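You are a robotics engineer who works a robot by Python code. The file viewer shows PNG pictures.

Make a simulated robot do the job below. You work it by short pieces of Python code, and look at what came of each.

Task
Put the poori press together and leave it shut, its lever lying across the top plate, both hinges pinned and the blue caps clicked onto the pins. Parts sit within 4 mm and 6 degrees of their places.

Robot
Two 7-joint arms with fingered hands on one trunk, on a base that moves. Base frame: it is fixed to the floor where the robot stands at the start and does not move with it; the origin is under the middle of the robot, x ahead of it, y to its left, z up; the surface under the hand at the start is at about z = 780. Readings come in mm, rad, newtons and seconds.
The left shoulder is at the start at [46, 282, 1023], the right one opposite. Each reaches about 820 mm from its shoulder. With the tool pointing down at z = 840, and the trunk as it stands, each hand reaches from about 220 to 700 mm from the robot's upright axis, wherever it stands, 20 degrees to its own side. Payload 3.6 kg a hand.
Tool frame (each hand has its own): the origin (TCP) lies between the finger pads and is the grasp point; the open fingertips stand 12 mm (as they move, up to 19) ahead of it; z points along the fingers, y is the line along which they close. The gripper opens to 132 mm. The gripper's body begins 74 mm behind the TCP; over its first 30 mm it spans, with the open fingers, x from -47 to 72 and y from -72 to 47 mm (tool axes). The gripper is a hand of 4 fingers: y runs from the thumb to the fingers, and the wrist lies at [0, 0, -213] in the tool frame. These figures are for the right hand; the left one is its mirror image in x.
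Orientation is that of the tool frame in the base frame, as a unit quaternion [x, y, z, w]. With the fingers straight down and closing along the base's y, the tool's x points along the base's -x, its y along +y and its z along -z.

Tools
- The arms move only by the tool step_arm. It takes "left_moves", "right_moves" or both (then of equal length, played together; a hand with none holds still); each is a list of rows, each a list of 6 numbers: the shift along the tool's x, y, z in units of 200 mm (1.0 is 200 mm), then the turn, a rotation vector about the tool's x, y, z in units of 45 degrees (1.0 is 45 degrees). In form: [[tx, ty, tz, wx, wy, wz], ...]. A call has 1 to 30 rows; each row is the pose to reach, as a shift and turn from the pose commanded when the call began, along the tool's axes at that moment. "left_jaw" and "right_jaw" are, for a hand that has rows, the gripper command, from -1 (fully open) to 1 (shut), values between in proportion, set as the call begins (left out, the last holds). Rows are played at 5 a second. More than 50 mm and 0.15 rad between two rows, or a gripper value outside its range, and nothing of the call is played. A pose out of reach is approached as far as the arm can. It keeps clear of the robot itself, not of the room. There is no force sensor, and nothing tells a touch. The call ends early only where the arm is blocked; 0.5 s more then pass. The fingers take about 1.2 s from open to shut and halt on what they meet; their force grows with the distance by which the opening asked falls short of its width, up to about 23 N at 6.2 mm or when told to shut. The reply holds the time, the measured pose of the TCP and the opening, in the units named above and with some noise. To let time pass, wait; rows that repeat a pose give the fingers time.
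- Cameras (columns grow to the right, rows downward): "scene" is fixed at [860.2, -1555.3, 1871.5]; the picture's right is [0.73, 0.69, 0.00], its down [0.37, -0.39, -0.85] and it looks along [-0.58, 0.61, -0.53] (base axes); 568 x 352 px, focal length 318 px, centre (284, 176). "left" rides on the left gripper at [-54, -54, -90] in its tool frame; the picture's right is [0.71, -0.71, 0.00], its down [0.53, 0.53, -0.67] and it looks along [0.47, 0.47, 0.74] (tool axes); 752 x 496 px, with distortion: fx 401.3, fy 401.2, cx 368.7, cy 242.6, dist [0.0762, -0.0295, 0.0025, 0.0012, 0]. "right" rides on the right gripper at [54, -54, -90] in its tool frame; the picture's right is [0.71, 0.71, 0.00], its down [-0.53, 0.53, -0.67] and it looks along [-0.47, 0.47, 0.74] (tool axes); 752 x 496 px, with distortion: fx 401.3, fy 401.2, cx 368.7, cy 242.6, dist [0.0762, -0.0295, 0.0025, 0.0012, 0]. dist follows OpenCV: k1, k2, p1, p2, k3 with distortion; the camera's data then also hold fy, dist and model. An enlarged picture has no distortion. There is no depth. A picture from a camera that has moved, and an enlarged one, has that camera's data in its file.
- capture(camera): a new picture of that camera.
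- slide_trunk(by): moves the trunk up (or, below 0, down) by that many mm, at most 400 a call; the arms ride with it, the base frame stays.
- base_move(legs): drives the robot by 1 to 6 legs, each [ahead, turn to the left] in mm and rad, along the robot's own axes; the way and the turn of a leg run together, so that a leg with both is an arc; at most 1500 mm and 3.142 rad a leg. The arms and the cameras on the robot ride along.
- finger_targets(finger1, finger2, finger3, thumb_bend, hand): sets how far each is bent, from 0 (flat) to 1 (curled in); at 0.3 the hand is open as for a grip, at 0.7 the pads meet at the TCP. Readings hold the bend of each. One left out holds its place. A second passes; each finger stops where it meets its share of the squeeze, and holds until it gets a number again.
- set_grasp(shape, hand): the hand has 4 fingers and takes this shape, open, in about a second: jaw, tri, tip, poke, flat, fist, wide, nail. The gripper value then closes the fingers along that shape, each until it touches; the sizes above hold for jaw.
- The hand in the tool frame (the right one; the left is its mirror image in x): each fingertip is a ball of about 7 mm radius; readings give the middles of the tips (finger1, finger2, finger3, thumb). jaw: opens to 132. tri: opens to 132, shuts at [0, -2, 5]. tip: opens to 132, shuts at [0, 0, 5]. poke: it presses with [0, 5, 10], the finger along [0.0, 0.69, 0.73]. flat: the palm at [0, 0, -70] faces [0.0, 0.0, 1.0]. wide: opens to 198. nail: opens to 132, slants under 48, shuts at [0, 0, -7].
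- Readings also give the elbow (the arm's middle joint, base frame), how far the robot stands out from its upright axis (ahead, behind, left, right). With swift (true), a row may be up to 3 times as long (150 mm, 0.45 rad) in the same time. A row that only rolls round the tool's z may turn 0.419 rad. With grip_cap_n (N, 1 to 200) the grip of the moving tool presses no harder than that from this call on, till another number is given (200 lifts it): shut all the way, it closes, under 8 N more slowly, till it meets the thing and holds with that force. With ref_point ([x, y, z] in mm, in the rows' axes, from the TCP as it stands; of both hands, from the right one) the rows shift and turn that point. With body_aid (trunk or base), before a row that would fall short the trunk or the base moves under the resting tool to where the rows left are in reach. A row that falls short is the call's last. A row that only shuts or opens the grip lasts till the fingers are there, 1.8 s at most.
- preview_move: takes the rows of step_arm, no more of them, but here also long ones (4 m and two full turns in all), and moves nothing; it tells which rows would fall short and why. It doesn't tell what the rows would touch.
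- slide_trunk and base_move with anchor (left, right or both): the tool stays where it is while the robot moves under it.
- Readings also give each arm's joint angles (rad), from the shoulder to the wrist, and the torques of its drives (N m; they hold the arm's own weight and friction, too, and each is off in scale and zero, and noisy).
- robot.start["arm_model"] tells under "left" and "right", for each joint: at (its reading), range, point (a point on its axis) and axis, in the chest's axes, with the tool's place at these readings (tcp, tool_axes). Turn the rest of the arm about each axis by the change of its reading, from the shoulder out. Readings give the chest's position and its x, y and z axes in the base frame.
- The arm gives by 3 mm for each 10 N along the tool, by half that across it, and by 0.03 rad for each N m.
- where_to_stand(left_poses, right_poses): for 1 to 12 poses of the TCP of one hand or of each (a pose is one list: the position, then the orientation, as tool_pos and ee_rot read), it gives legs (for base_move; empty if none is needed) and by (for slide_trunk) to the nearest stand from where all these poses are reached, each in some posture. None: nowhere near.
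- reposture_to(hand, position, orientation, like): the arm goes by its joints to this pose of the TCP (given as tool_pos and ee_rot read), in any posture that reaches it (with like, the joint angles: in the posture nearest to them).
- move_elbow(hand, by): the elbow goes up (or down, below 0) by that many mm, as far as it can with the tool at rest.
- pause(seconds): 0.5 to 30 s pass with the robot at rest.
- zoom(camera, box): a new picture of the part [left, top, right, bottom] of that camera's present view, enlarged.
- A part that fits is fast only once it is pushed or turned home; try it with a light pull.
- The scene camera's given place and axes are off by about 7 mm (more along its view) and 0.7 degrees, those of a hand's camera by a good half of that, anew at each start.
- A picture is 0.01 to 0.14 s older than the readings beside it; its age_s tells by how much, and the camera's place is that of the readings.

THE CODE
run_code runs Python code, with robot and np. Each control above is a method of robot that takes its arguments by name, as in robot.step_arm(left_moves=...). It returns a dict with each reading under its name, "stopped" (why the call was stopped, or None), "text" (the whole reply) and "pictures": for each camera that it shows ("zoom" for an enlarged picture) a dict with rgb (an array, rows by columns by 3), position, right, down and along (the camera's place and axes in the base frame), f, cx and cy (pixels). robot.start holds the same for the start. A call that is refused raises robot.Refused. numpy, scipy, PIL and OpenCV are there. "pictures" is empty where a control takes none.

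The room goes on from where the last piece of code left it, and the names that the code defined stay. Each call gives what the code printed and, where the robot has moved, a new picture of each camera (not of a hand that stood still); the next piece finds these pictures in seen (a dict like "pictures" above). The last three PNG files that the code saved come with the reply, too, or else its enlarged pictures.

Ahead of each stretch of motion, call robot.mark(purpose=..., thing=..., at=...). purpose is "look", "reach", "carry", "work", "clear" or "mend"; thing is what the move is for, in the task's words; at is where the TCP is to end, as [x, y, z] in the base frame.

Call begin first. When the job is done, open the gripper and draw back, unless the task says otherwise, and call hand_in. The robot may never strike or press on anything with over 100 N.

Request:
begin()

```text
The code runs in /workdir/runs/start0.
time: 0.0
left_tool_pos: [288.1, 367.6, 1113.2]
left_ee_rot: [0.001, 1.0, 0.0, 0.001]
left_grip_width: 132.0
left_shape: jaw
left_bend: [0.3, 0.3, 0.3, 0.3]
left_fingertips: [[-73.1, 0.2, 4.7], [-0.9, 73.5, 5.9], [72.7, -0.1, 5.1], [-0.1, -72.4, 5.4]]
left_joint angles: [0.3, 2.276, 0.41, 1.897, -0.675, 1.815, -0.953]
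left_joint torques: [4.13, 8.09, 2.63, -4.04, -0.12, 0.04, 0.04]
left_elbow: [52.1, 510.2, 1236.4]
right_tool_pos: [415.9, 50.8, 1005.4]
right_ee_rot: [0.0, 1.0, 0.0, -0.001]
right_grip_width: 132.0
right_shape: jaw
right_bend: [0.3, 0.3, 0.3, 0.3]
right_fingertips: [[71.6, 0.0, 4.5], [-0.1, 72.2, 5.2], [-72.4, -0.3, 5.3], [0.3, -73.0, 4.9]]
right_joint angles: [1.838, 0.244, -0.86, 1.312, 1.613, -1.991, -0.089]
right_joint torques: [11.34, 4.61, 4.2, 0.4, -0.04, -0.02, -0.08]
right_elbow: [361.8, -207.5, 1096.6]
trunk travel left (down, up): [-300.0, 376.0]
robot x, y, heading: [0.1, 0.3, -0.0]
stands out: [496.0, 250.0, 591.0, 348.0]
chest position: [19.9, 0.8, 1022.8]
chest axes: [[0.9954, 0.0, -0.0962], [0.0, 1.0, -0.0001], [0.0962, 0.0001, 0.9954]]
at 0 s; pictures: scene, right, left
```

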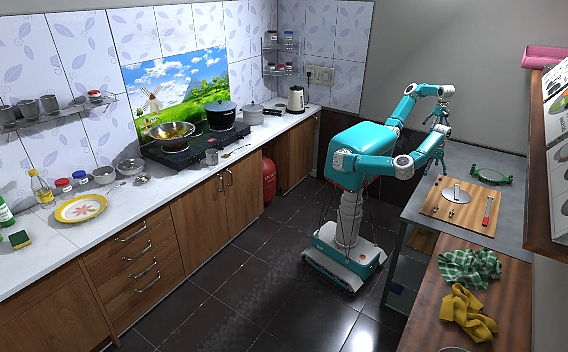

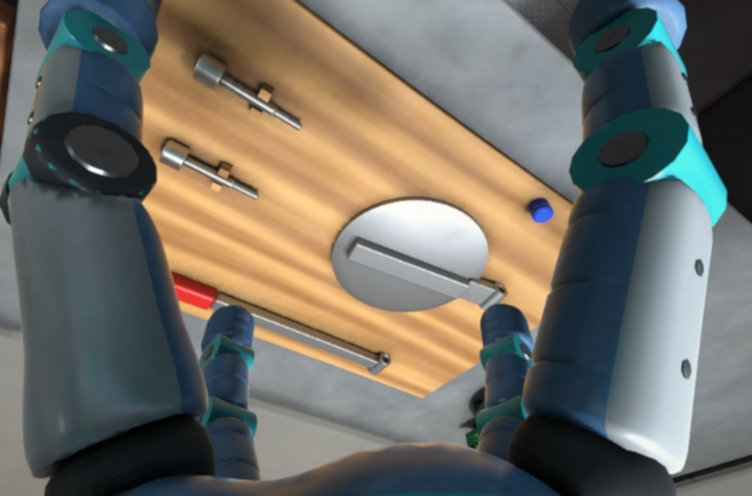

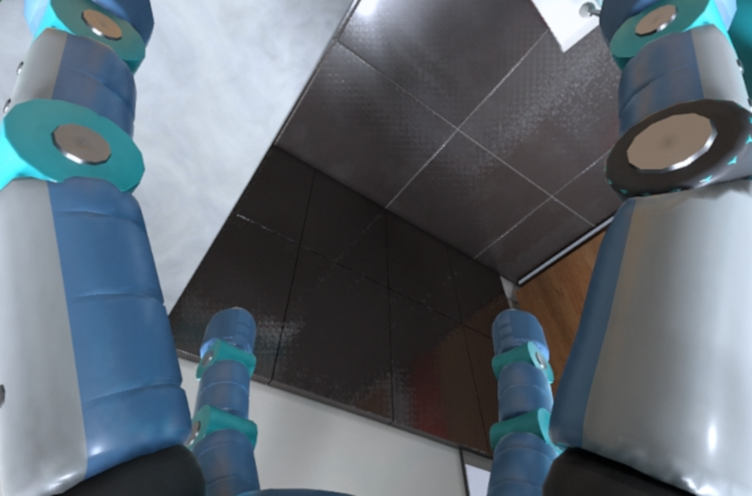

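```python
import pprint
print(robot.start.keys())
pprint.pprint(robot.start['arm_model'])
for k,v in robot.start['pictures'].items():
    print(k,{a:b for a,b in v.items() if a!='rgb'})
z1=robot.zoom(camera='scene',box=[410,150,530,245])
z2=robot.zoom(camera='scene',box=[455,155,525,200])
z3=robot.zoom(camera='scene',box=[415,170,505,240])
print(z1['text'])
print({a:b for a,b in z1['pictures']['zoom'].items() if a!='rgb'}, z1['pictures']['zoom']['rgb'].shape)
```

```text
dict_keys(['stopped', 'text', 'time', 'left_tool_pos', 'left_ee_rot', 'left_grip_width', 'left_shape', 'left_bend', 'left_fingertips', 'left_joint angles', 'left_joint torques', 'left_elbow', 'right_tool_pos', 'right_ee_rot', 'right_grip_width', 'right_shape', 'right_bend', 'right_fingertips', 'right_joint angles', 'right_joint torques', 'right_elbow', 'trunk travel left (down, up)', 'robot x, y, heading', 'stands out', 'chest position', 'chest axes', 'pictures', 'arm_model'])
{'left': {'at': [0.30037,
                 2.27626,
                 0.41015,
                 1.89682,
                 -0.67614,
                 1.81462,
                 -0.95295],
          'axis': [[0.0002, -0.9553, -0.2956],
                   [0.955, -0.0875, 0.2834],
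                   [0.1172, -0.7665, -0.6314],
                   [0.6307, 0.5486, -0.5489],
                   [-0.7642, 0.5619, -0.3167],
                   [0.5763, 0.8154, 0.056],
                   [-0.0966, -0.0001, 0.9953]],
          'point': [[19.1, 214.5, 1.4],
                    [25.0, 282.3, 2.3],
                    [14.0, 354.0, 61.4],
                    [10.8, 511.7, 215.3],
                    [85.2, 478.0, 267.0],
                    [234.8, 367.9, 329.1],
                    [240.1, 367.9, 274.3]],
          'range': [[-1.15192, 2.96706],
                    [-0.40143, 2.56563],
                    [-2.56563, 2.56563],
                    [0.03491, 2.51327],
                    [-2.86234, 2.86234],
                    [-2.00713, 2.00713],
                    [-3.00197, 3.00197]],
          'slides': [False, False, False, False, False, False, False],
          'tcp': [255.4, 368.0, 117.2],
          'tool_axes': [[-0.9953, -0.0005, -0.0966],
                        [-0.0005, 1.0, 0.0001],
                        [0.0966, 0.0001, -0.9953]]},
 'right': {'at': [1.83748,
                  0.24487,
                  -0.8601,
                  1.31214,
                  1.61338,
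                  -1.99229,
                  -0.08866],
           'axis': [[-0.0002, -0.9554, 0.2955],
                    [0.2642, -0.285, -0.9214],
                    [0.963, 0.1304, 0.2358],
                    [-0.1657, -0.4034, 0.8999],
                    [0.0408, 0.9089, 0.415],
                    [0.9915, -0.0882, 0.0956],
                    [0.096, 0.0001, -0.9954]],
           'point': [[19.1, -214.6, 1.4],
                     [38.4, -275.2, 25.7],
                     [128.6, -263.0, 47.8],
                     [332.7, -208.1, 110.0],
                     [365.2, -127.4, 152.1],
                     [373.2, 50.6, 233.4],
                     [378.5, 50.6, 178.7]],
           'range': [[-1.15192, 2.96706],
                     [-0.40143, 2.56563],
                     [-2.56563, 2.56563],
                     [0.03491, 2.51327],
                     [-2.86234, 2.86234],
                     [-2.00713, 2.00713],
                     [-3.00197, 3.00197]],
           'slides': [False, False, False, False, False, False, False],
           'tcp': [393.6, 50.6, 21.5],
           'tool_axes': [[-0.9954, -0.0003, -0.096],
                         [-0.0004, 1.0, 0.0],
                         [0.096, 0.0001, -0.9954]]}}
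scene {'position': array([  860.2, -1555.3,  1871.5]), 'right': array([0.7269, 0.6867, 0.    ]), 'down': array([ 0.367 , -0.3885, -0.8452]), 'along': array([-0.5804,  0.6144, -0.5344]), 'f': 317.6, 'cx': 284.0, 'cy': 176.0, 'age_s': 0.055}
right {'position': array([ 361.1,   -2.7, 1095.4]), 'right': array([-0.7074,  0.7068,  0.0013]), 'down': array([0.5256, 0.5248, 0.6696]), 'along': array([ 0.4725,  0.4744, -0.7428]), 'f': 401.3, 'cx': 368.7, 'cy': 242.6, 'fy': 401.2, 'dist': array([ 0.0762, -0.0295,  0.0025,  0.0012,  0.    ]), 'model': 'radial', 'age_s': 0.038}
left {'position': array([ 340.3,  314.3, 1202.8]), 'right': array([-7.064e-01, -7.078e-01,  2.000e-04]), 'down': array([-0.5264,  0.5255,  0.6683]), 'along': array([-0.4731,  0.472 , -0.7439]), 'f': 401.3, 'cx': 368.7, 'cy': 242.6, 'fy': 401.2, 'dist': array([ 0.0762, -0.0295,  0.0025,  0.0012,  0.    ]), 'model': 'radial', 'age_s': 0.026}
3.71 times; it has an f, cx and cy of its own
{'position': array([  860.2, -1555.3,  1871.5]), 'right': array([0.7269, 0.6867, 0.    ]), 'down': array([ 0.367 , -0.3885, -0.8452]), 'along': array([-0.5804,  0.6144, -0.5344]), 'f': 1176.8, 'cx': -405.2, 'cy': 96.3, 'age_s': 0.055} (352, 568, 3)
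at 0 s; pictures: 002_zoom.png, 003_zoom.png, 004_zoom.png
```

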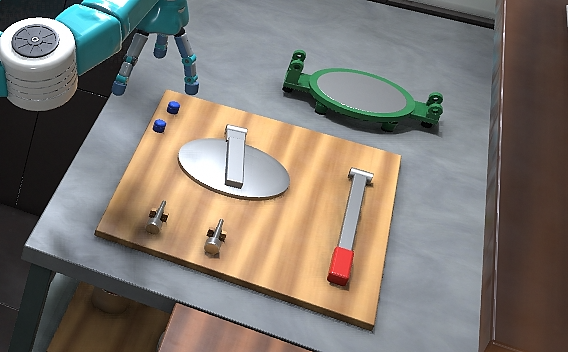

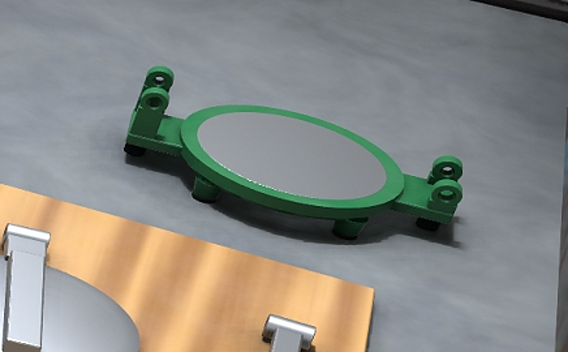

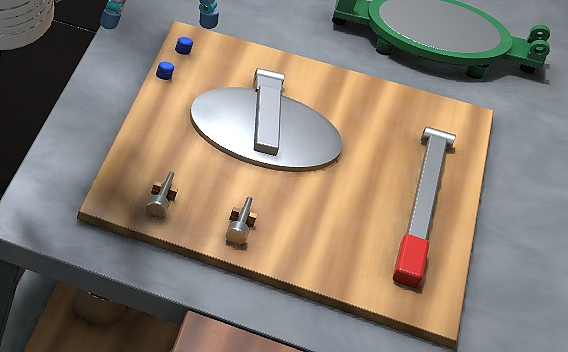

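```python
from PIL import Image
import cv2
from scipy.spatial.transform import Rotation as Rot
def save(p,name,scale=1):
    im=Image.fromarray(p['rgb'].astype(np.uint8))
    if scale!=1: im=im.resize((int(im.width*scale),int(im.height*scale)),Image.BICUBIC)
    im.save(name)
def Z(cam,box):
    return robot.zoom(camera=cam,box=box)['pictures']['zoom']
a=Z('right',[140,30,330,220]); b=Z('right',[320,180,570,330]); c=Z('right',[160,255,410,400])
for p in (a,b,c): print({k:v for k,v in p.items() if k!='rgb'},p['rgb'].shape)
R0a,R0b,R0c=a,b,c
```

```text
{'position': array([ 361.1,   -2.7, 1095.4]), 'right': array([-0.7074,  0.7068,  0.0013]), 'down': array([0.5256, 0.5248, 0.6696]), 'along': array([ 0.4725,  0.4744, -0.7428]), 'f': 1066.7, 'cx': 725.1, 'cy': 556.8, 'age_s': 0.038} (497, 752, 3)
{'position': array([ 361.1,   -2.7, 1095.4]), 'right': array([-0.7074,  0.7068,  0.0013]), 'down': array([0.5256, 0.5248, 0.6696]), 'along': array([ 0.4725,  0.4744, -0.7428]), 'f': 1225.3, 'cx': 148.5, 'cy': 211.3, 'age_s': 0.038} (497, 752, 3)
{'position': array([ 361.1,   -2.7, 1095.4]), 'right': array([-0.7074,  0.7068,  0.0013]), 'down': array([0.5256, 0.5248, 0.6696]), 'along': array([ 0.4725,  0.4744, -0.7428]), 'f': 1223.8, 'cx': 626.1, 'cy': -6.4, 'age_s': 0.038} (497, 752, 3)
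at 0 s; pictures: 005_zoom.png, 006_zoom.png, 007_zoom.png
```

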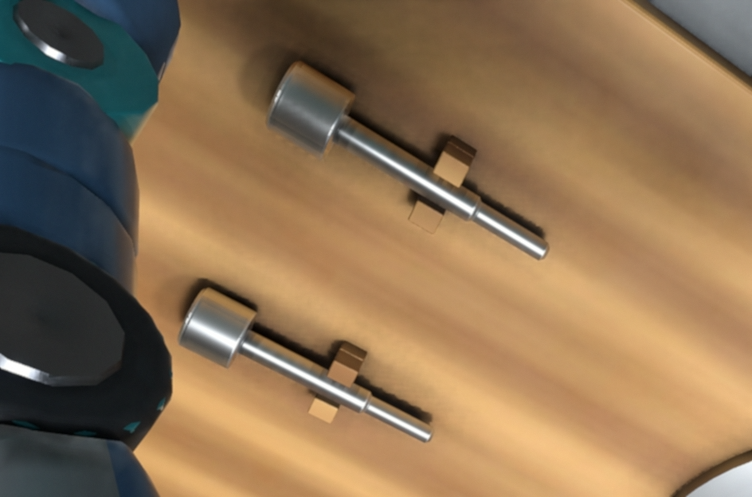

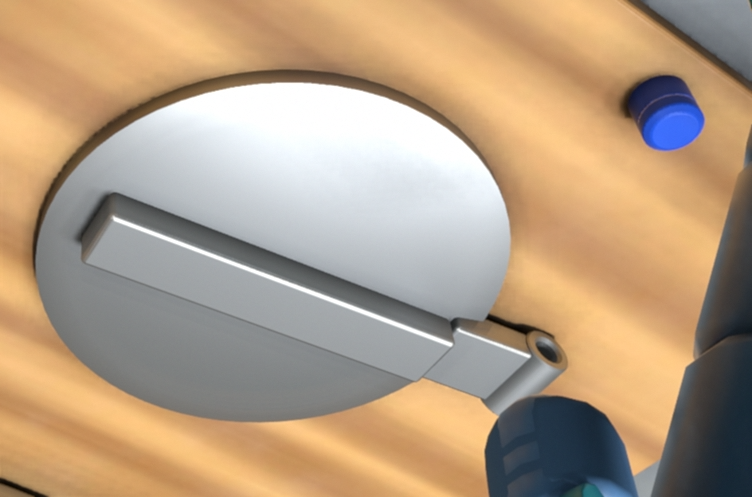

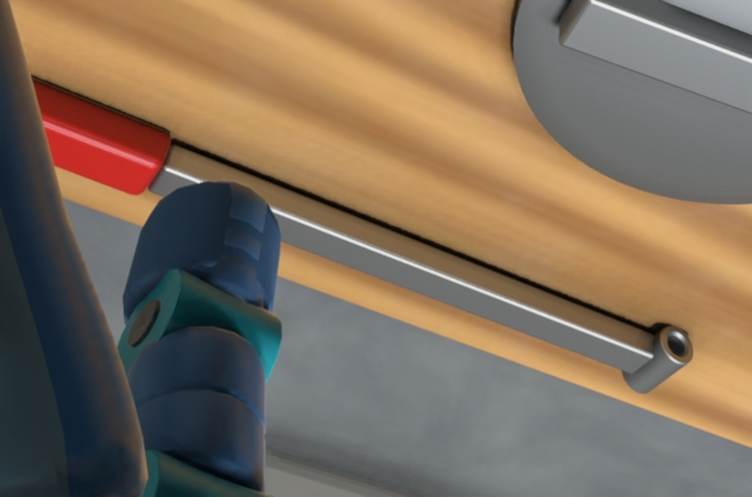

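```python
S1=Z('scene',[460,155,490,185]); S2=Z('scene',[492,165,522,195]); S3=Z('scene',[425,170,475,205])
for p in (S1,S2,S3): print({k:v for k,v in p.items() if k!='rgb'},p['rgb'].shape)
save(S1,'s1.png',2);save(S2,'s2.png',2);save(S3,'s3.png',2)
```

```text
{'position': array([  860.2, -1555.3,  1871.5]), 'right': array([0.7269, 0.6867, 0.    ]), 'down': array([ 0.367 , -0.3885, -0.8452]), 'along': array([-0.5804,  0.6144, -0.5344]), 'f': 3726.6, 'cx': -1957.1, 'cy': 246.4, 'age_s': 0.055} (352, 568, 3)
{'position': array([  860.2, -1555.3,  1871.5]), 'right': array([0.7269, 0.6867, 0.    ]), 'down': array([ 0.367 , -0.3885, -0.8452]), 'along': array([-0.5804,  0.6144, -0.5344]), 'f': 3726.6, 'cx': -2332.5, 'cy': 129.1, 'age_s': 0.055} (352, 568, 3)
{'position': array([  860.2, -1555.3,  1871.5]), 'right': array([0.7269, 0.6867, 0.    ]), 'down': array([ 0.367 , -0.3885, -0.8452]), 'along': array([-0.5804,  0.6144, -0.5344]), 'f': 3194.2, 'cx': -1385.5, 'cy': 60.3, 'age_s': 0.055} (352, 568, 3)
at 0 s; pictures: s1.png, s2.png, s3.png
```

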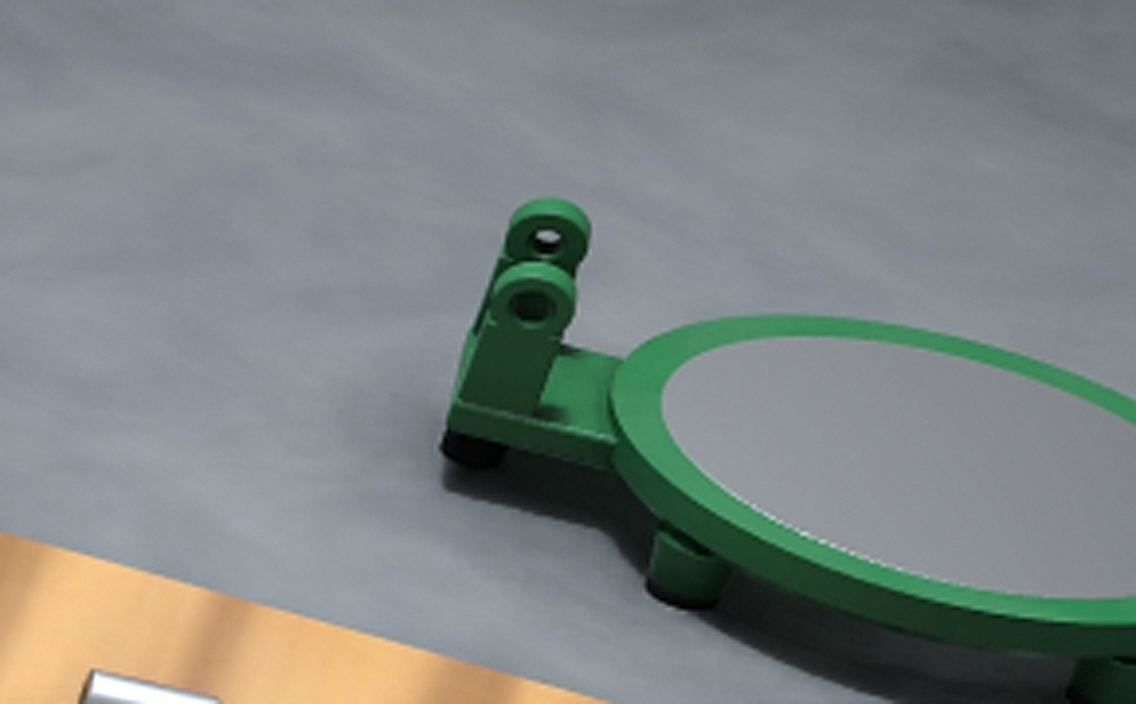

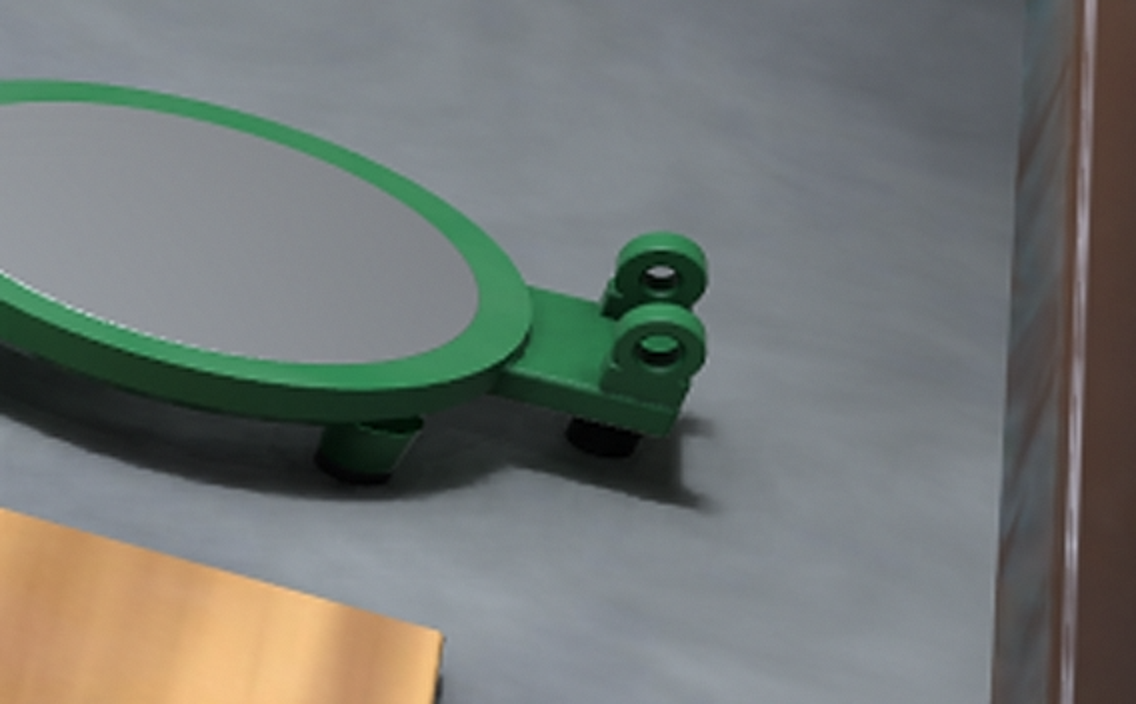

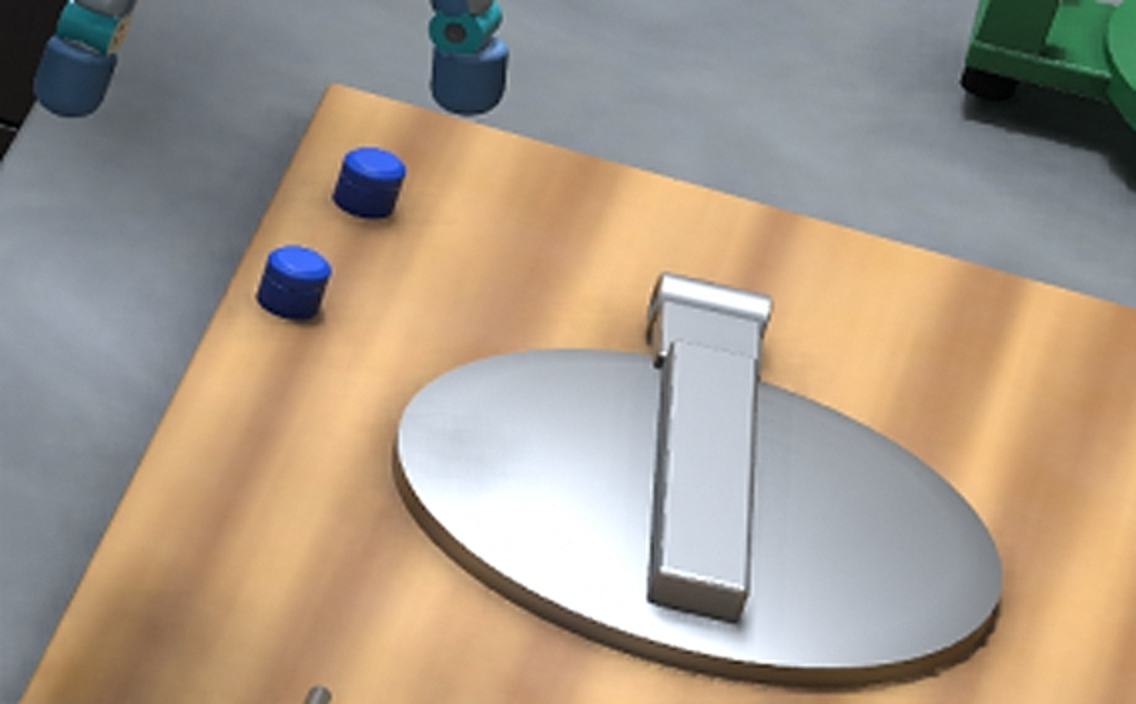

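```python
def ray(p,u,v):
    if 'dist' in p:
        K=np.array([[p['f'],0,p['cx']],[0,p.get('fy',p['f']),p['cy']],[0,0,1]])
        x,y=cv2.undistortPoints(np.array([[[u,v]]],float),K,np.array(p['dist']))[0,0]
    else:
        x=(u-p['cx'])/p['f']; y=(v-p['cy'])/p['f']
    d=np.array(p['along'])+x*np.array(p['right'])+y*np.array(p['down'])
    return np.array(p['position'],float),d/np.linalg.norm(d)
def onz(p,u,v,z):
    o,d=ray(p,u,v); return o+d*(z-o[2])/d[2]
def proj(p,X):
    X=np.atleast_2d(np.array(X,float))-p['position']
    x=X@p['right'];y=X@p['down'];z=X@p['along']; x=x/z;y=y/z
    if 'dist' in p:
        k1,k2,p1,p2,k3=p['dist'];r2=x*x+y*y;s=1+k1*r2+k2*r2**2+k3*r2**3
        x,y=x*s+2*p1*x*y+p2*(r2+2*x*x), y*s+p1*(r2+2*y*y)+2*p2*x*y
    return np.stack([p['cx']+p['f']*x,p['cy']+p.get('fy',p['f'])*y],-1).squeeze()
def tri(*obs):
    A=np.zeros((3,3));b=np.zeros(3);rs=[]
    for p,u,v in obs:
        o,d=ray(p,u,v);M=np.eye(3)-np.outer(d,d);A+=M;b+=M@o;rs.append((o,M))
    X=np.linalg.solve(A,b)
    return X,[round(float(np.linalg.norm(M@(X-o))),1) for o,M in rs]
np.set_printoptions(precision=2,suppress=True,linewidth=160)
Z1=z1['pictures']['zoom'];Z2=z2['pictures']['zoom'];Z3=z3['pictures']['zoom']
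print('cap near',tri((S3,298/2,263/2),(R0b,671,126)))
print('rib corner a',tri((S3,660/2,572/2),(R0b,113,217)))
print('rib corner b',tri((S3,747/2,590/2),(R0b,86,262)))
print('pin1 tip',tri((Z3,171,173),(R0a,544,251)))
print('pin2 tip',tri((Z3,249,199),(R0a,428,435)))
print('lever tube',tri((Z3,424,133),(R0c,677,345)))
for n,(p,u,v) in dict(tall_far=(S1,547/2,238/2),tall_near=(S1,532/2,305/2)).items():
    print(n,[onz(p,u,v,z) for z in (820,830,840)])
for n,(p,u,v) in dict(low_far=(S2,660/2,275/2),low_near=(S2,658/2,348/2)).items():
    print(n,[onz(p,u,v,z) for z in (800,810,820)])
print('foot',onz(S1,472/2,452/2,770),onz(S1,685/2,590/2,770),onz(S2,352/2,465/2,770),onz(S2,603/2,440/2,770))
for u,v in [(165,90),(401,155),(374,326),(95,230)]: print('board',onz(Z1,u,v,780))
for u,v in [(22,245),(497,20),(480,340)]: print('table',onz(Z1,u,v,770))
```

```text
cap near (array([416.88, 300.68, 773.  ]), [1.2, 1.2])
rib corner a (array([562.67, 182.95, 792.36]), [1.4, 1.4])
rib corner b (array([583.8 , 190.37, 792.93]), [1.6, 1.6])
pin1 tip (array([509.58,  66.06, 785.15]), [1.9, 1.9])
pin2 tip (array([590.99,  79.29, 785.8 ]), [0.3, 0.3])
lever tube (array([693.64, 362.35, 781.51]), [5.5, 5.5])
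tall_far [array([531.85, 605.32, 820.  ]), array([534.98, 584.78, 830.  ]), array([538.1 , 564.23, 840.  ])]
tall_near [array([540.48, 563.34, 820.  ]), array([543.52, 543.19, 830.  ]), array([546.56, 523.04, 840.  ])]
low_far [array([739.86, 650.7 , 800.  ]), array([740.98, 630.11, 810.  ]), array([742.1 , 609.52, 820.  ])]
low_near [array([748.38, 609.32, 800.  ]), array([749.42, 589.11, 810.  ]), array([750.46, 568.91, 820.  ])]
foot [538.7  566.82 770.  ] [603.6  531.04 770.  ] [700.43 549.29 770.  ] [745.75 608.52 770.  ]
board [386.1  399.99 780.  ]
board [738.83 461.76 780.  ]
board [817.34  -5.15 780.  ]
board [462.44 -62.61 780.  ]
table [ 396.12 -155.93  770.  ]
table [ 752.45 1122.78  770.  ]
table [926.    75.75 770.  ]
at 0 s; pictures: none, as the robot has not moved
```

```python
B1=Z('scene',[280,170,480,330]); B2=Z('scene',[400,20,568,200]); B3=Z('scene',[390,70,480,180])
save(B1,'b1.png',2);save(B2,'b2.png',2);save(B3,'b3.png',2)
L0=robot.start['pictures']['left']; R0=robot.start['pictures']['right']; SC=robot.start['pictures']['scene']
for z in (765,780):
    print(z,[onz(L0,u,v,z) for u,v in [(355,2),(275,145),(168,318)]], [onz(R0,u,v,z) for u,v in [(480,2),(570,75)]])
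    print('board R',[onz(R0,u,v,z) for u,v in [(297,1),(570,203),(423,397),(260,335),(535,330)]])
```

```text
765 [array([286.72, 386.1 , 765.  ]), array([252.45, 560.42, 765.  ]), array([183.28, 960.22, 765.  ])] [array([353.26, 101.4 , 765.  ]), array([332.48, 194.28, 765.  ])]
board R [array([444.15,   9.06, 765.  ]), array([390.91, 312.87, 765.  ]), array([751.56, 516.27, 765.  ]), array([798.68, 223.43, 765.  ]), array([524.72, 479.49, 765.  ])]
780 [array([288.56, 383.64, 780.  ]), array([255.46, 551.98, 780.  ]), array([188.66, 938.09, 780.  ])] [array([353.62,  96.67, 780.  ]), array([333.78, 185.34, 780.  ])]
board R [array([440.38,   8.52, 780.  ]), array([389.56, 298.54, 780.  ]), array([733.83, 492.71, 780.  ]), array([778.81, 213.17, 780.  ]), array([517.29, 457.6 , 780.  ])]
at 0 s; pictures: b1.png, b2.png, b3.png
```

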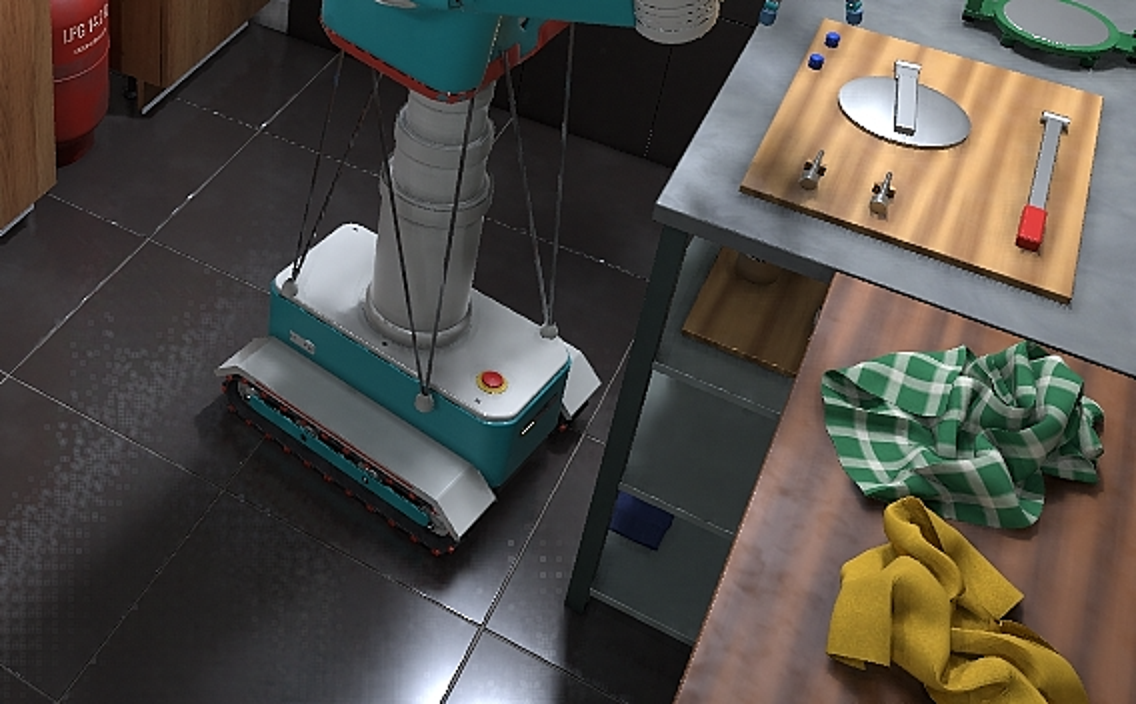

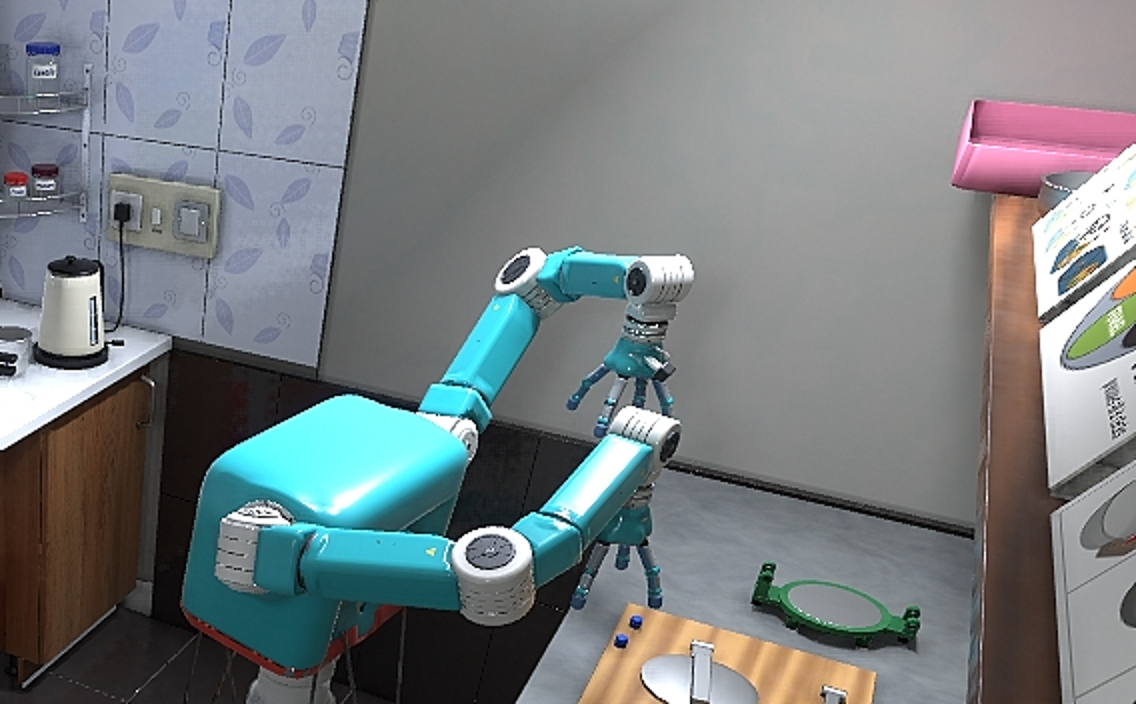

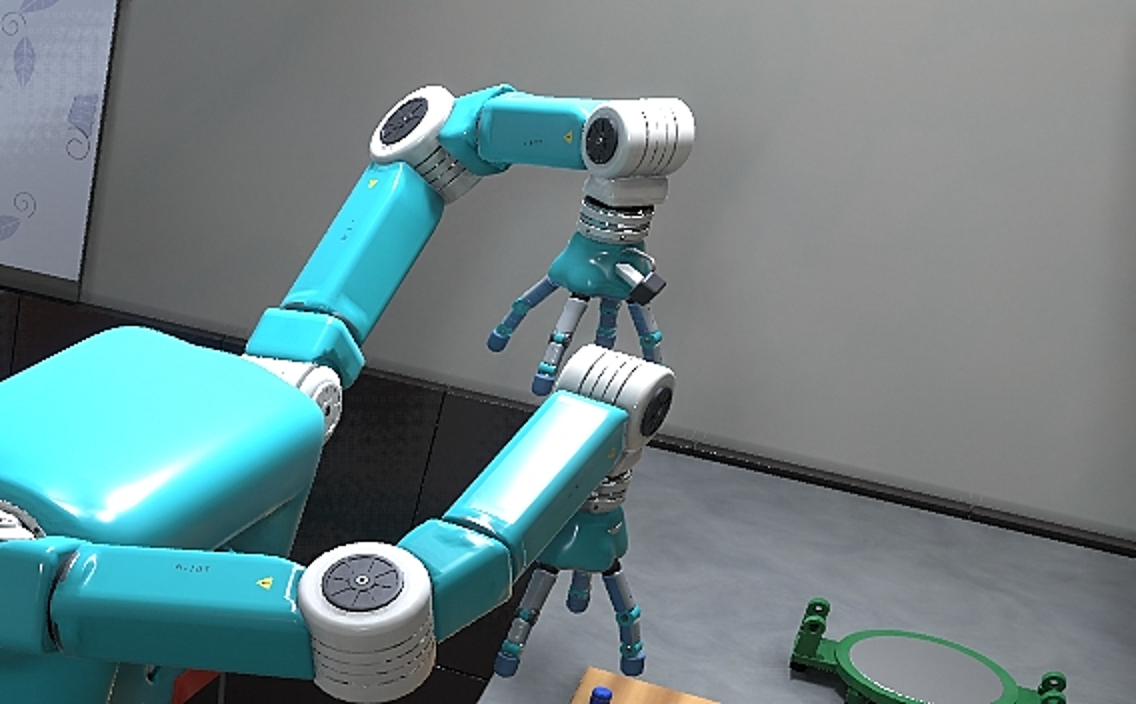

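```python
for n,(u,v,z) in dict(front_right_low=(452,552,20),rear_right=(222,375,110),front_right_top=(462,538,110),fr2=(495,497,110),fl=(601,382,110),leg=(578,608,0)).items():
    print(n,onz(B1,u/2,v/2,z))
TH=np.radians(11); U=np.array([np.cos(TH),np.sin(TH),0]); V=np.array([-np.sin(TH),np.cos(TH),0]); W=np.array([0,0,1.])
def uv(X): X=np.array(X,float); return np.array([X@U,X@V,X[2]])
def xy(u,v,z): return u*U+v*V+z*W
def frame(z,y):
    z=np.array(z,float);z/=np.linalg.norm(z);y=np.array(y,float);y=y-z*(y@z);y/=np.linalg.norm(y)
    return np.stack([np.cross(y,z),y,z],1)
def pose(p,R): return [float(x) for x in p]+[float(x) for x in Rot.from_matrix(R).as_quat()]
Rd=frame(-W,V)
def wts(**k):
    r=robot.where_to_stand(**k); print(r['text'] if isinstance(r,dict) and 'text' in r else r); return r
r=wts(right_poses=[pose(xy(847,400,820),Rd)])
print(r.keys())
r=wts(left_poses=[pose(xy(847,500,820),Rd)])
r=wts(left_poses=[pose(xy(847,500,820),Rd)],right_poses=[pose(xy(847,400,820),Rd)])
r=wts(left_poses=[pose(xy(847,500,820),frame(-V-0.2*W,W))])
r=wts(left_poses=[pose(xy(637,500,840),frame(-V-0.2*W,W))],right_poses=[pose(xy(637,400,840),Rd)])
```

```text
front_right_low [ 245.47 -210.96   20.  ]
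rear_right [-201.33 -243.41  110.  ]
front_right_top [ 272.67 -245.09  110.  ]
fr2 [ 268.64 -146.02  110.  ]
fl [272.35 182.34 110.  ]
leg [ 432.06 -150.49   -0.  ]
legs: [[0.0, -1.571], [-450.0, 0.0], [0.0, 3.142]]
by: 0.0
dict_keys(['stopped', 'text', 'legs', 'by', 'pictures'])
legs: [[0.0, -1.571], [-525.0, 0.0]]
by: 0.0
legs: None
by: None
legs: [[0.0, -1.447], [-604.7, 0.0], [0.0, 0.4]]
by: -200.0
legs: [[0.0, -1.571], [-450.0, 0.0], [0.0, 1.833]]
by: -200.0
at 0 s; pictures: scene
```

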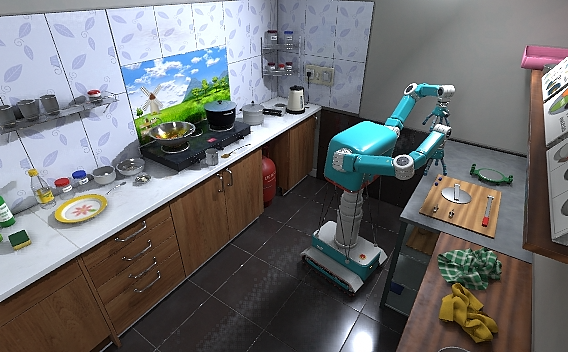

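```python
from scipy.optimize import least_squares
ST=robot.start
AM=robot.start['arm_model']
def cur(h,s=None):
    s=s or ST
    return np.array(s[h+'_tool_pos'],float),Rot.from_quat(s[h+'_ee_rot']).as_matrix()
def rodr(a,t):
    K=np.array([[0,-a[2],a[1]],[a[2],0,-a[0]],[-a[1],a[0],0]]);return np.eye(3)+np.sin(t)*K+(1-np.cos(t))*K@K
_M={h:dict(ax=[np.array(a)/np.linalg.norm(a) for a in AM[h]['axis']],pt=np.array(AM[h]['point']),at=np.array(AM[h]['at']),rg=np.array(AM[h]['range']),tcp=np.array(AM[h]['tcp']),R=np.array(AM[h]['tool_axes']).T) for h in AM}
def fk(h,q,pts=False):
    m=_M[h];R=np.eye(3);t=np.zeros(3);P=[]
    for i in range(7):
        P.append(R@m['pt'][i]+t)
        Ri=rodr(m['ax'][i],q[i]-m['at'][i]);ti=m['pt'][i]-Ri@m['pt'][i]
        t=R@ti+t;R=R@Ri
    if pts: return R@m['tcp']+t,R@m['R'],np.array(P)
    return R@m['tcp']+t,R@m['R']
def chest(s=None):
    s=s or ST
    return np.array(s['chest position'],float),np.array(s['chest axes']).T
c,C=chest()
for h in ('left','right'):
    p,R,P=fk(h,ST[h+'_joint angles'],True);print(c+C@p,cur(h)[0],(C@R).round(3));print(P@C.T+c)
def rows_for(h,poses,s=None):
    p0,R0=cur(h,s);out=[]
    for p,R in poses:
        out.append([float(x) for x in np.r_[R0.T@(p-p0)/200,Rot.from_matrix(R0.T@R).as_rotvec()/(np.pi/4)]])
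    return out
Rr=cur('right')[1]
for x in (620,660,700,750,850):
    r=robot.preview_move(right_moves=rows_for('right',[(np.array([x,-280,830.]),Rr)]));print(x,r['text'])
```

```text
[ 285.19  368.71 1114.68] [ 288.1  367.6 1113.2] [[-1. -0. -0.]
 [-0.  1. -0.]
 [ 0. -0. -1.]]
[[  39.05  215.3  1022.33]
 [  45.    283.1  1022.65]
 [  39.75  354.82 1082.52]
 [  51.42  512.58 1235.96]
 [ 130.48  478.89 1280.22]
 [ 285.4   368.81 1327.58]
 [ 285.32  368.76 1272.52]]
[ 413.57   52.01 1006.41] [ 415.9   50.8 1005.4] [[-1. -0.  0.]
 [-0.  1.  0.]
 [-0.  0. -1.]]
[[  39.05 -213.8  1022.38]
 [  60.59 -274.39 1044.73]
 [ 152.49 -262.1  1058.07]
 [ 361.57 -206.99 1100.39]
 [ 397.89 -126.25 1139.16]
 [ 413.51   51.77 1219.3 ]
 [ 413.56   51.84 1164.34]]
620 every row is in reach
right fingertips at the last pose, as now bent (base frame): [[547.0, -280.0, 826.0], [619.0, -208.0, 826.0], [691.0, -280.0, 826.0], [619.0, -353.0, 826.0]]
660 every row is in reach
right fingertips at the last pose, as now bent (base frame): [[587.0, -280.0, 826.0], [659.0, -208.0, 826.0], [731.0, -280.0, 826.0], [659.0, -353.0, 826.0]]
700 right hand would fall short: row 1 (row 1: the arm is stretched; short by 59.0 mm and 0.0 rad; no clear posture reaches the last pose from here; it does with the base 100.0 mm ahead and 0.0 to the left; it does with the tool turned by [0.0, -0.524, 0.0] rad about the base axes; with body_aid the robot looks for a place from which the rows are in reach)
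right fingertips at the last pose, as now bent (base frame): [[627.0, -280.0, 826.0], [699.0, -208.0, 826.0], [771.0, -280.0, 826.0], [699.0, -353.0, 826.0]]
750 right hand would fall short: row 1 (row 1: the arm is stretched; short by 137.0 mm and 0.0 rad; no clear posture reaches the last pose from here; it does with the base 200.0 mm ahead and 0.0 to the left; with body_aid the robot looks for a place from which the rows are in reach)
right fingertips at the last pose, as now bent (base frame): [[677.0, -280.0, 826.0], [749.0, -208.0, 826.0], [821.0, -280.0, 826.0], [749.0, -353.0, 826.0]]
850 right hand would fall short: row 1 (row 1: the arm is stretched; short by 277.0 mm and 0.0 rad; no clear posture reaches the last pose from here; it does with the base 300.0 mm ahead and 0.0 to the left; with body_aid the robot looks for a place from which the rows are in reach)
right fingertips at the last pose, as now bent (base frame): [[777.0, -280.0, 826.0], [849.0, -208.0, 826.0], [921.0, -280.0, 826.0], [849.0, -353.0, 826.0]]
at 0 s; pictures: scene
```

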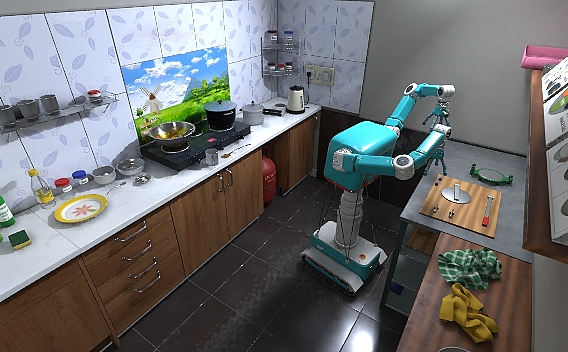

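```python
LOG=[]
def upd(r,show=True):
    global ST
    ST=r; LOG.append({k:v for k,v in r.items() if k not in('pictures','text')})
    if show:
        print('t',r['time'],'stopped',r['stopped'],'base',r['robot x, y, heading'],'chest',r['chest position'])
        for h in ('left','right'):
            p,R=cur(h,r);print(h,'uv',uv(p),'z',uv(R[:,2]).round(3).tolist(),'y',uv(R[:,1]).round(3).tolist(),'w',r[h+'_grip_width'],'bend',r[h+'_bend'],'q',r[h+'_joint angles'],'elbow',uv(r[h+'_elbow']))
    return r
tgt=xy(20,390,0); hd=np.arctan2(-tgt[1],-tgt[0]); d=np.linalg.norm(tgt)
Rz=Rot.from_rotvec([0,0,hd]).as_matrix()
robot.mark(purpose='reach',thing='top plate',at=[float(x) for x in tgt+Rz@cur('left')[0]])
r=upd(robot.base_move(legs=[[0,float(hd)],[-float(d),0]]))
print(r['text'])
```

```text
t 6.6 stopped None base [-20.0, 392.9, -1.418] chest [-16.1, 374.9, 1023.6]
left uv [ 412.59   91.25 1111.9 ] z [0.0, 0.0, -1.0] y [0.999, -0.039, 0.0] w 132.0 bend [0.3, 0.3, 0.3, 0.3] q [0.297, 2.281, 0.412, 1.897, -0.672, 1.81, -0.951] elbow [ 566.11  321.28 1234.1 ]
right uv [  88.5   -24.23 1004.2 ] z [-0.001, 0.002, -1.0] y [0.999, -0.039, -0.001] w 132.0 bend [0.3, 0.3, 0.3, 0.3] q [1.834, 0.25, -0.859, 1.319, 1.614, -1.993, -0.086] elbow [-165.97   39.7  1098.7 ]
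time: 6.6
left_tool_pos: [387.6, 168.3, 1111.9]
left_ee_rot: [0.651, 0.759, 0.0, 0.0]
left_grip_width: 132.0
left_shape: jaw
left_bend: [0.3, 0.3, 0.3, 0.3]
left_fingertips: [[-73.1, 0.2, 4.7], [-0.9, 73.5, 5.9], [72.7, -0.1, 5.1], [-0.1, -72.4, 5.4]]
left_joint angles: [0.297, 2.281, 0.412, 1.897, -0.672, 1.81, -0.951]
left_joint torques: [4.66, 8.51, 2.86, -4.22, -0.06, 0.12, 0.05]
left_elbow: [494.4, 423.4, 1234.1]
right_tool_pos: [91.5, -6.9, 1004.2]
right_ee_rot: [0.651, 0.759, 0.0, -0.001]
right_grip_width: 132.0
right_shape: jaw
right_bend: [0.3, 0.3, 0.3, 0.3]
right_fingertips: [[71.6, 0.0, 4.5], [-0.1, 72.2, 5.2], [-72.4, -0.3, 5.3], [0.3, -73.0, 4.9]]
right_joint angles: [1.834, 0.25, -0.859, 1.319, 1.614, -1.993, -0.086]
right_joint torques: [11.85, 4.69, 4.16, 0.23, 0.09, -0.06, -0.05]
right_elbow: [-170.5, 7.3, 1098.7]
trunk travel left (down, up): [-300.0, 376.0]
robot x, y, heading: [-20.0, 392.9, -1.418]
stands out: [496.0, 250.0, 590.0, 348.0]
chest position: [-16.1, 374.9, 1023.6]
chest axes: [[0.1519, -0.9837, -0.0965], [0.9883, 0.1526, -0.0003], [0.015, -0.0953, 0.9953]]
at 7 s; pictures: scene, right, left
```

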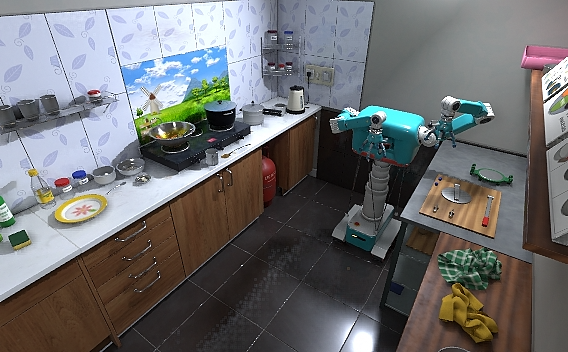

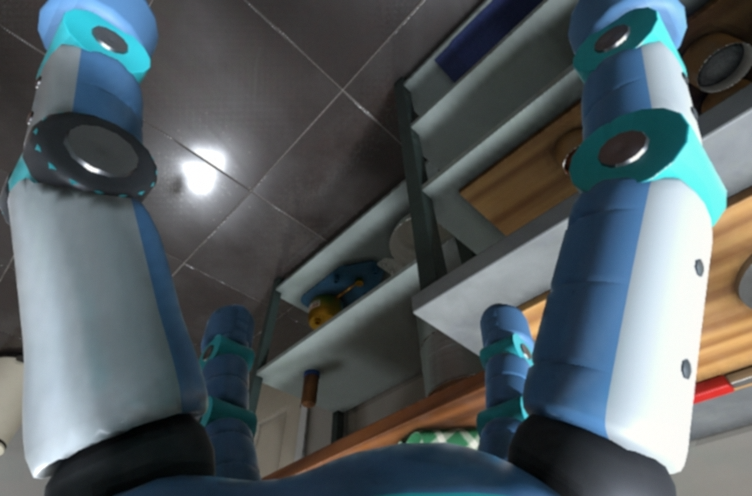

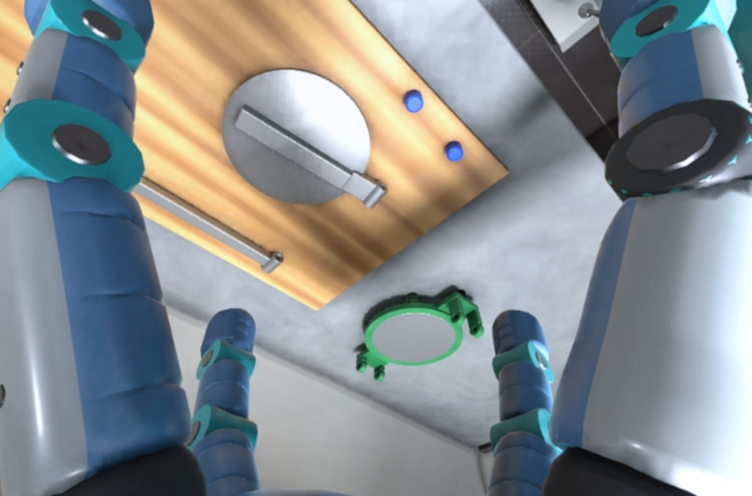

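```python
L1=seen['left']
L1a=Z('left',[345,275,495,390]); L1b=Z('left',[210,60,400,215]); L1c=Z('left',[385,80,515,190])
L1d=Z('left',[130,165,340,320])
save(L1a,'a.png',2);save(L1b,'b.png',2);save(L1c,'c.png',2)
print({k:v for k,v in L1a.items() if k!='rgb'})
```

```text
{'position': array([ 342.5,  105.9, 1203.1]), 'right': array([-0.81,  0.59,  0.  ]), 'down': array([0.44, 0.6 , 0.67]), 'along': array([ 0.39,  0.54, -0.74]), 'f': 1756.0, 'cx': 153.9, 'cy': -140.1, 'age_s': 0.05}
at 7 s; pictures: a.png, b.png, c.png
```

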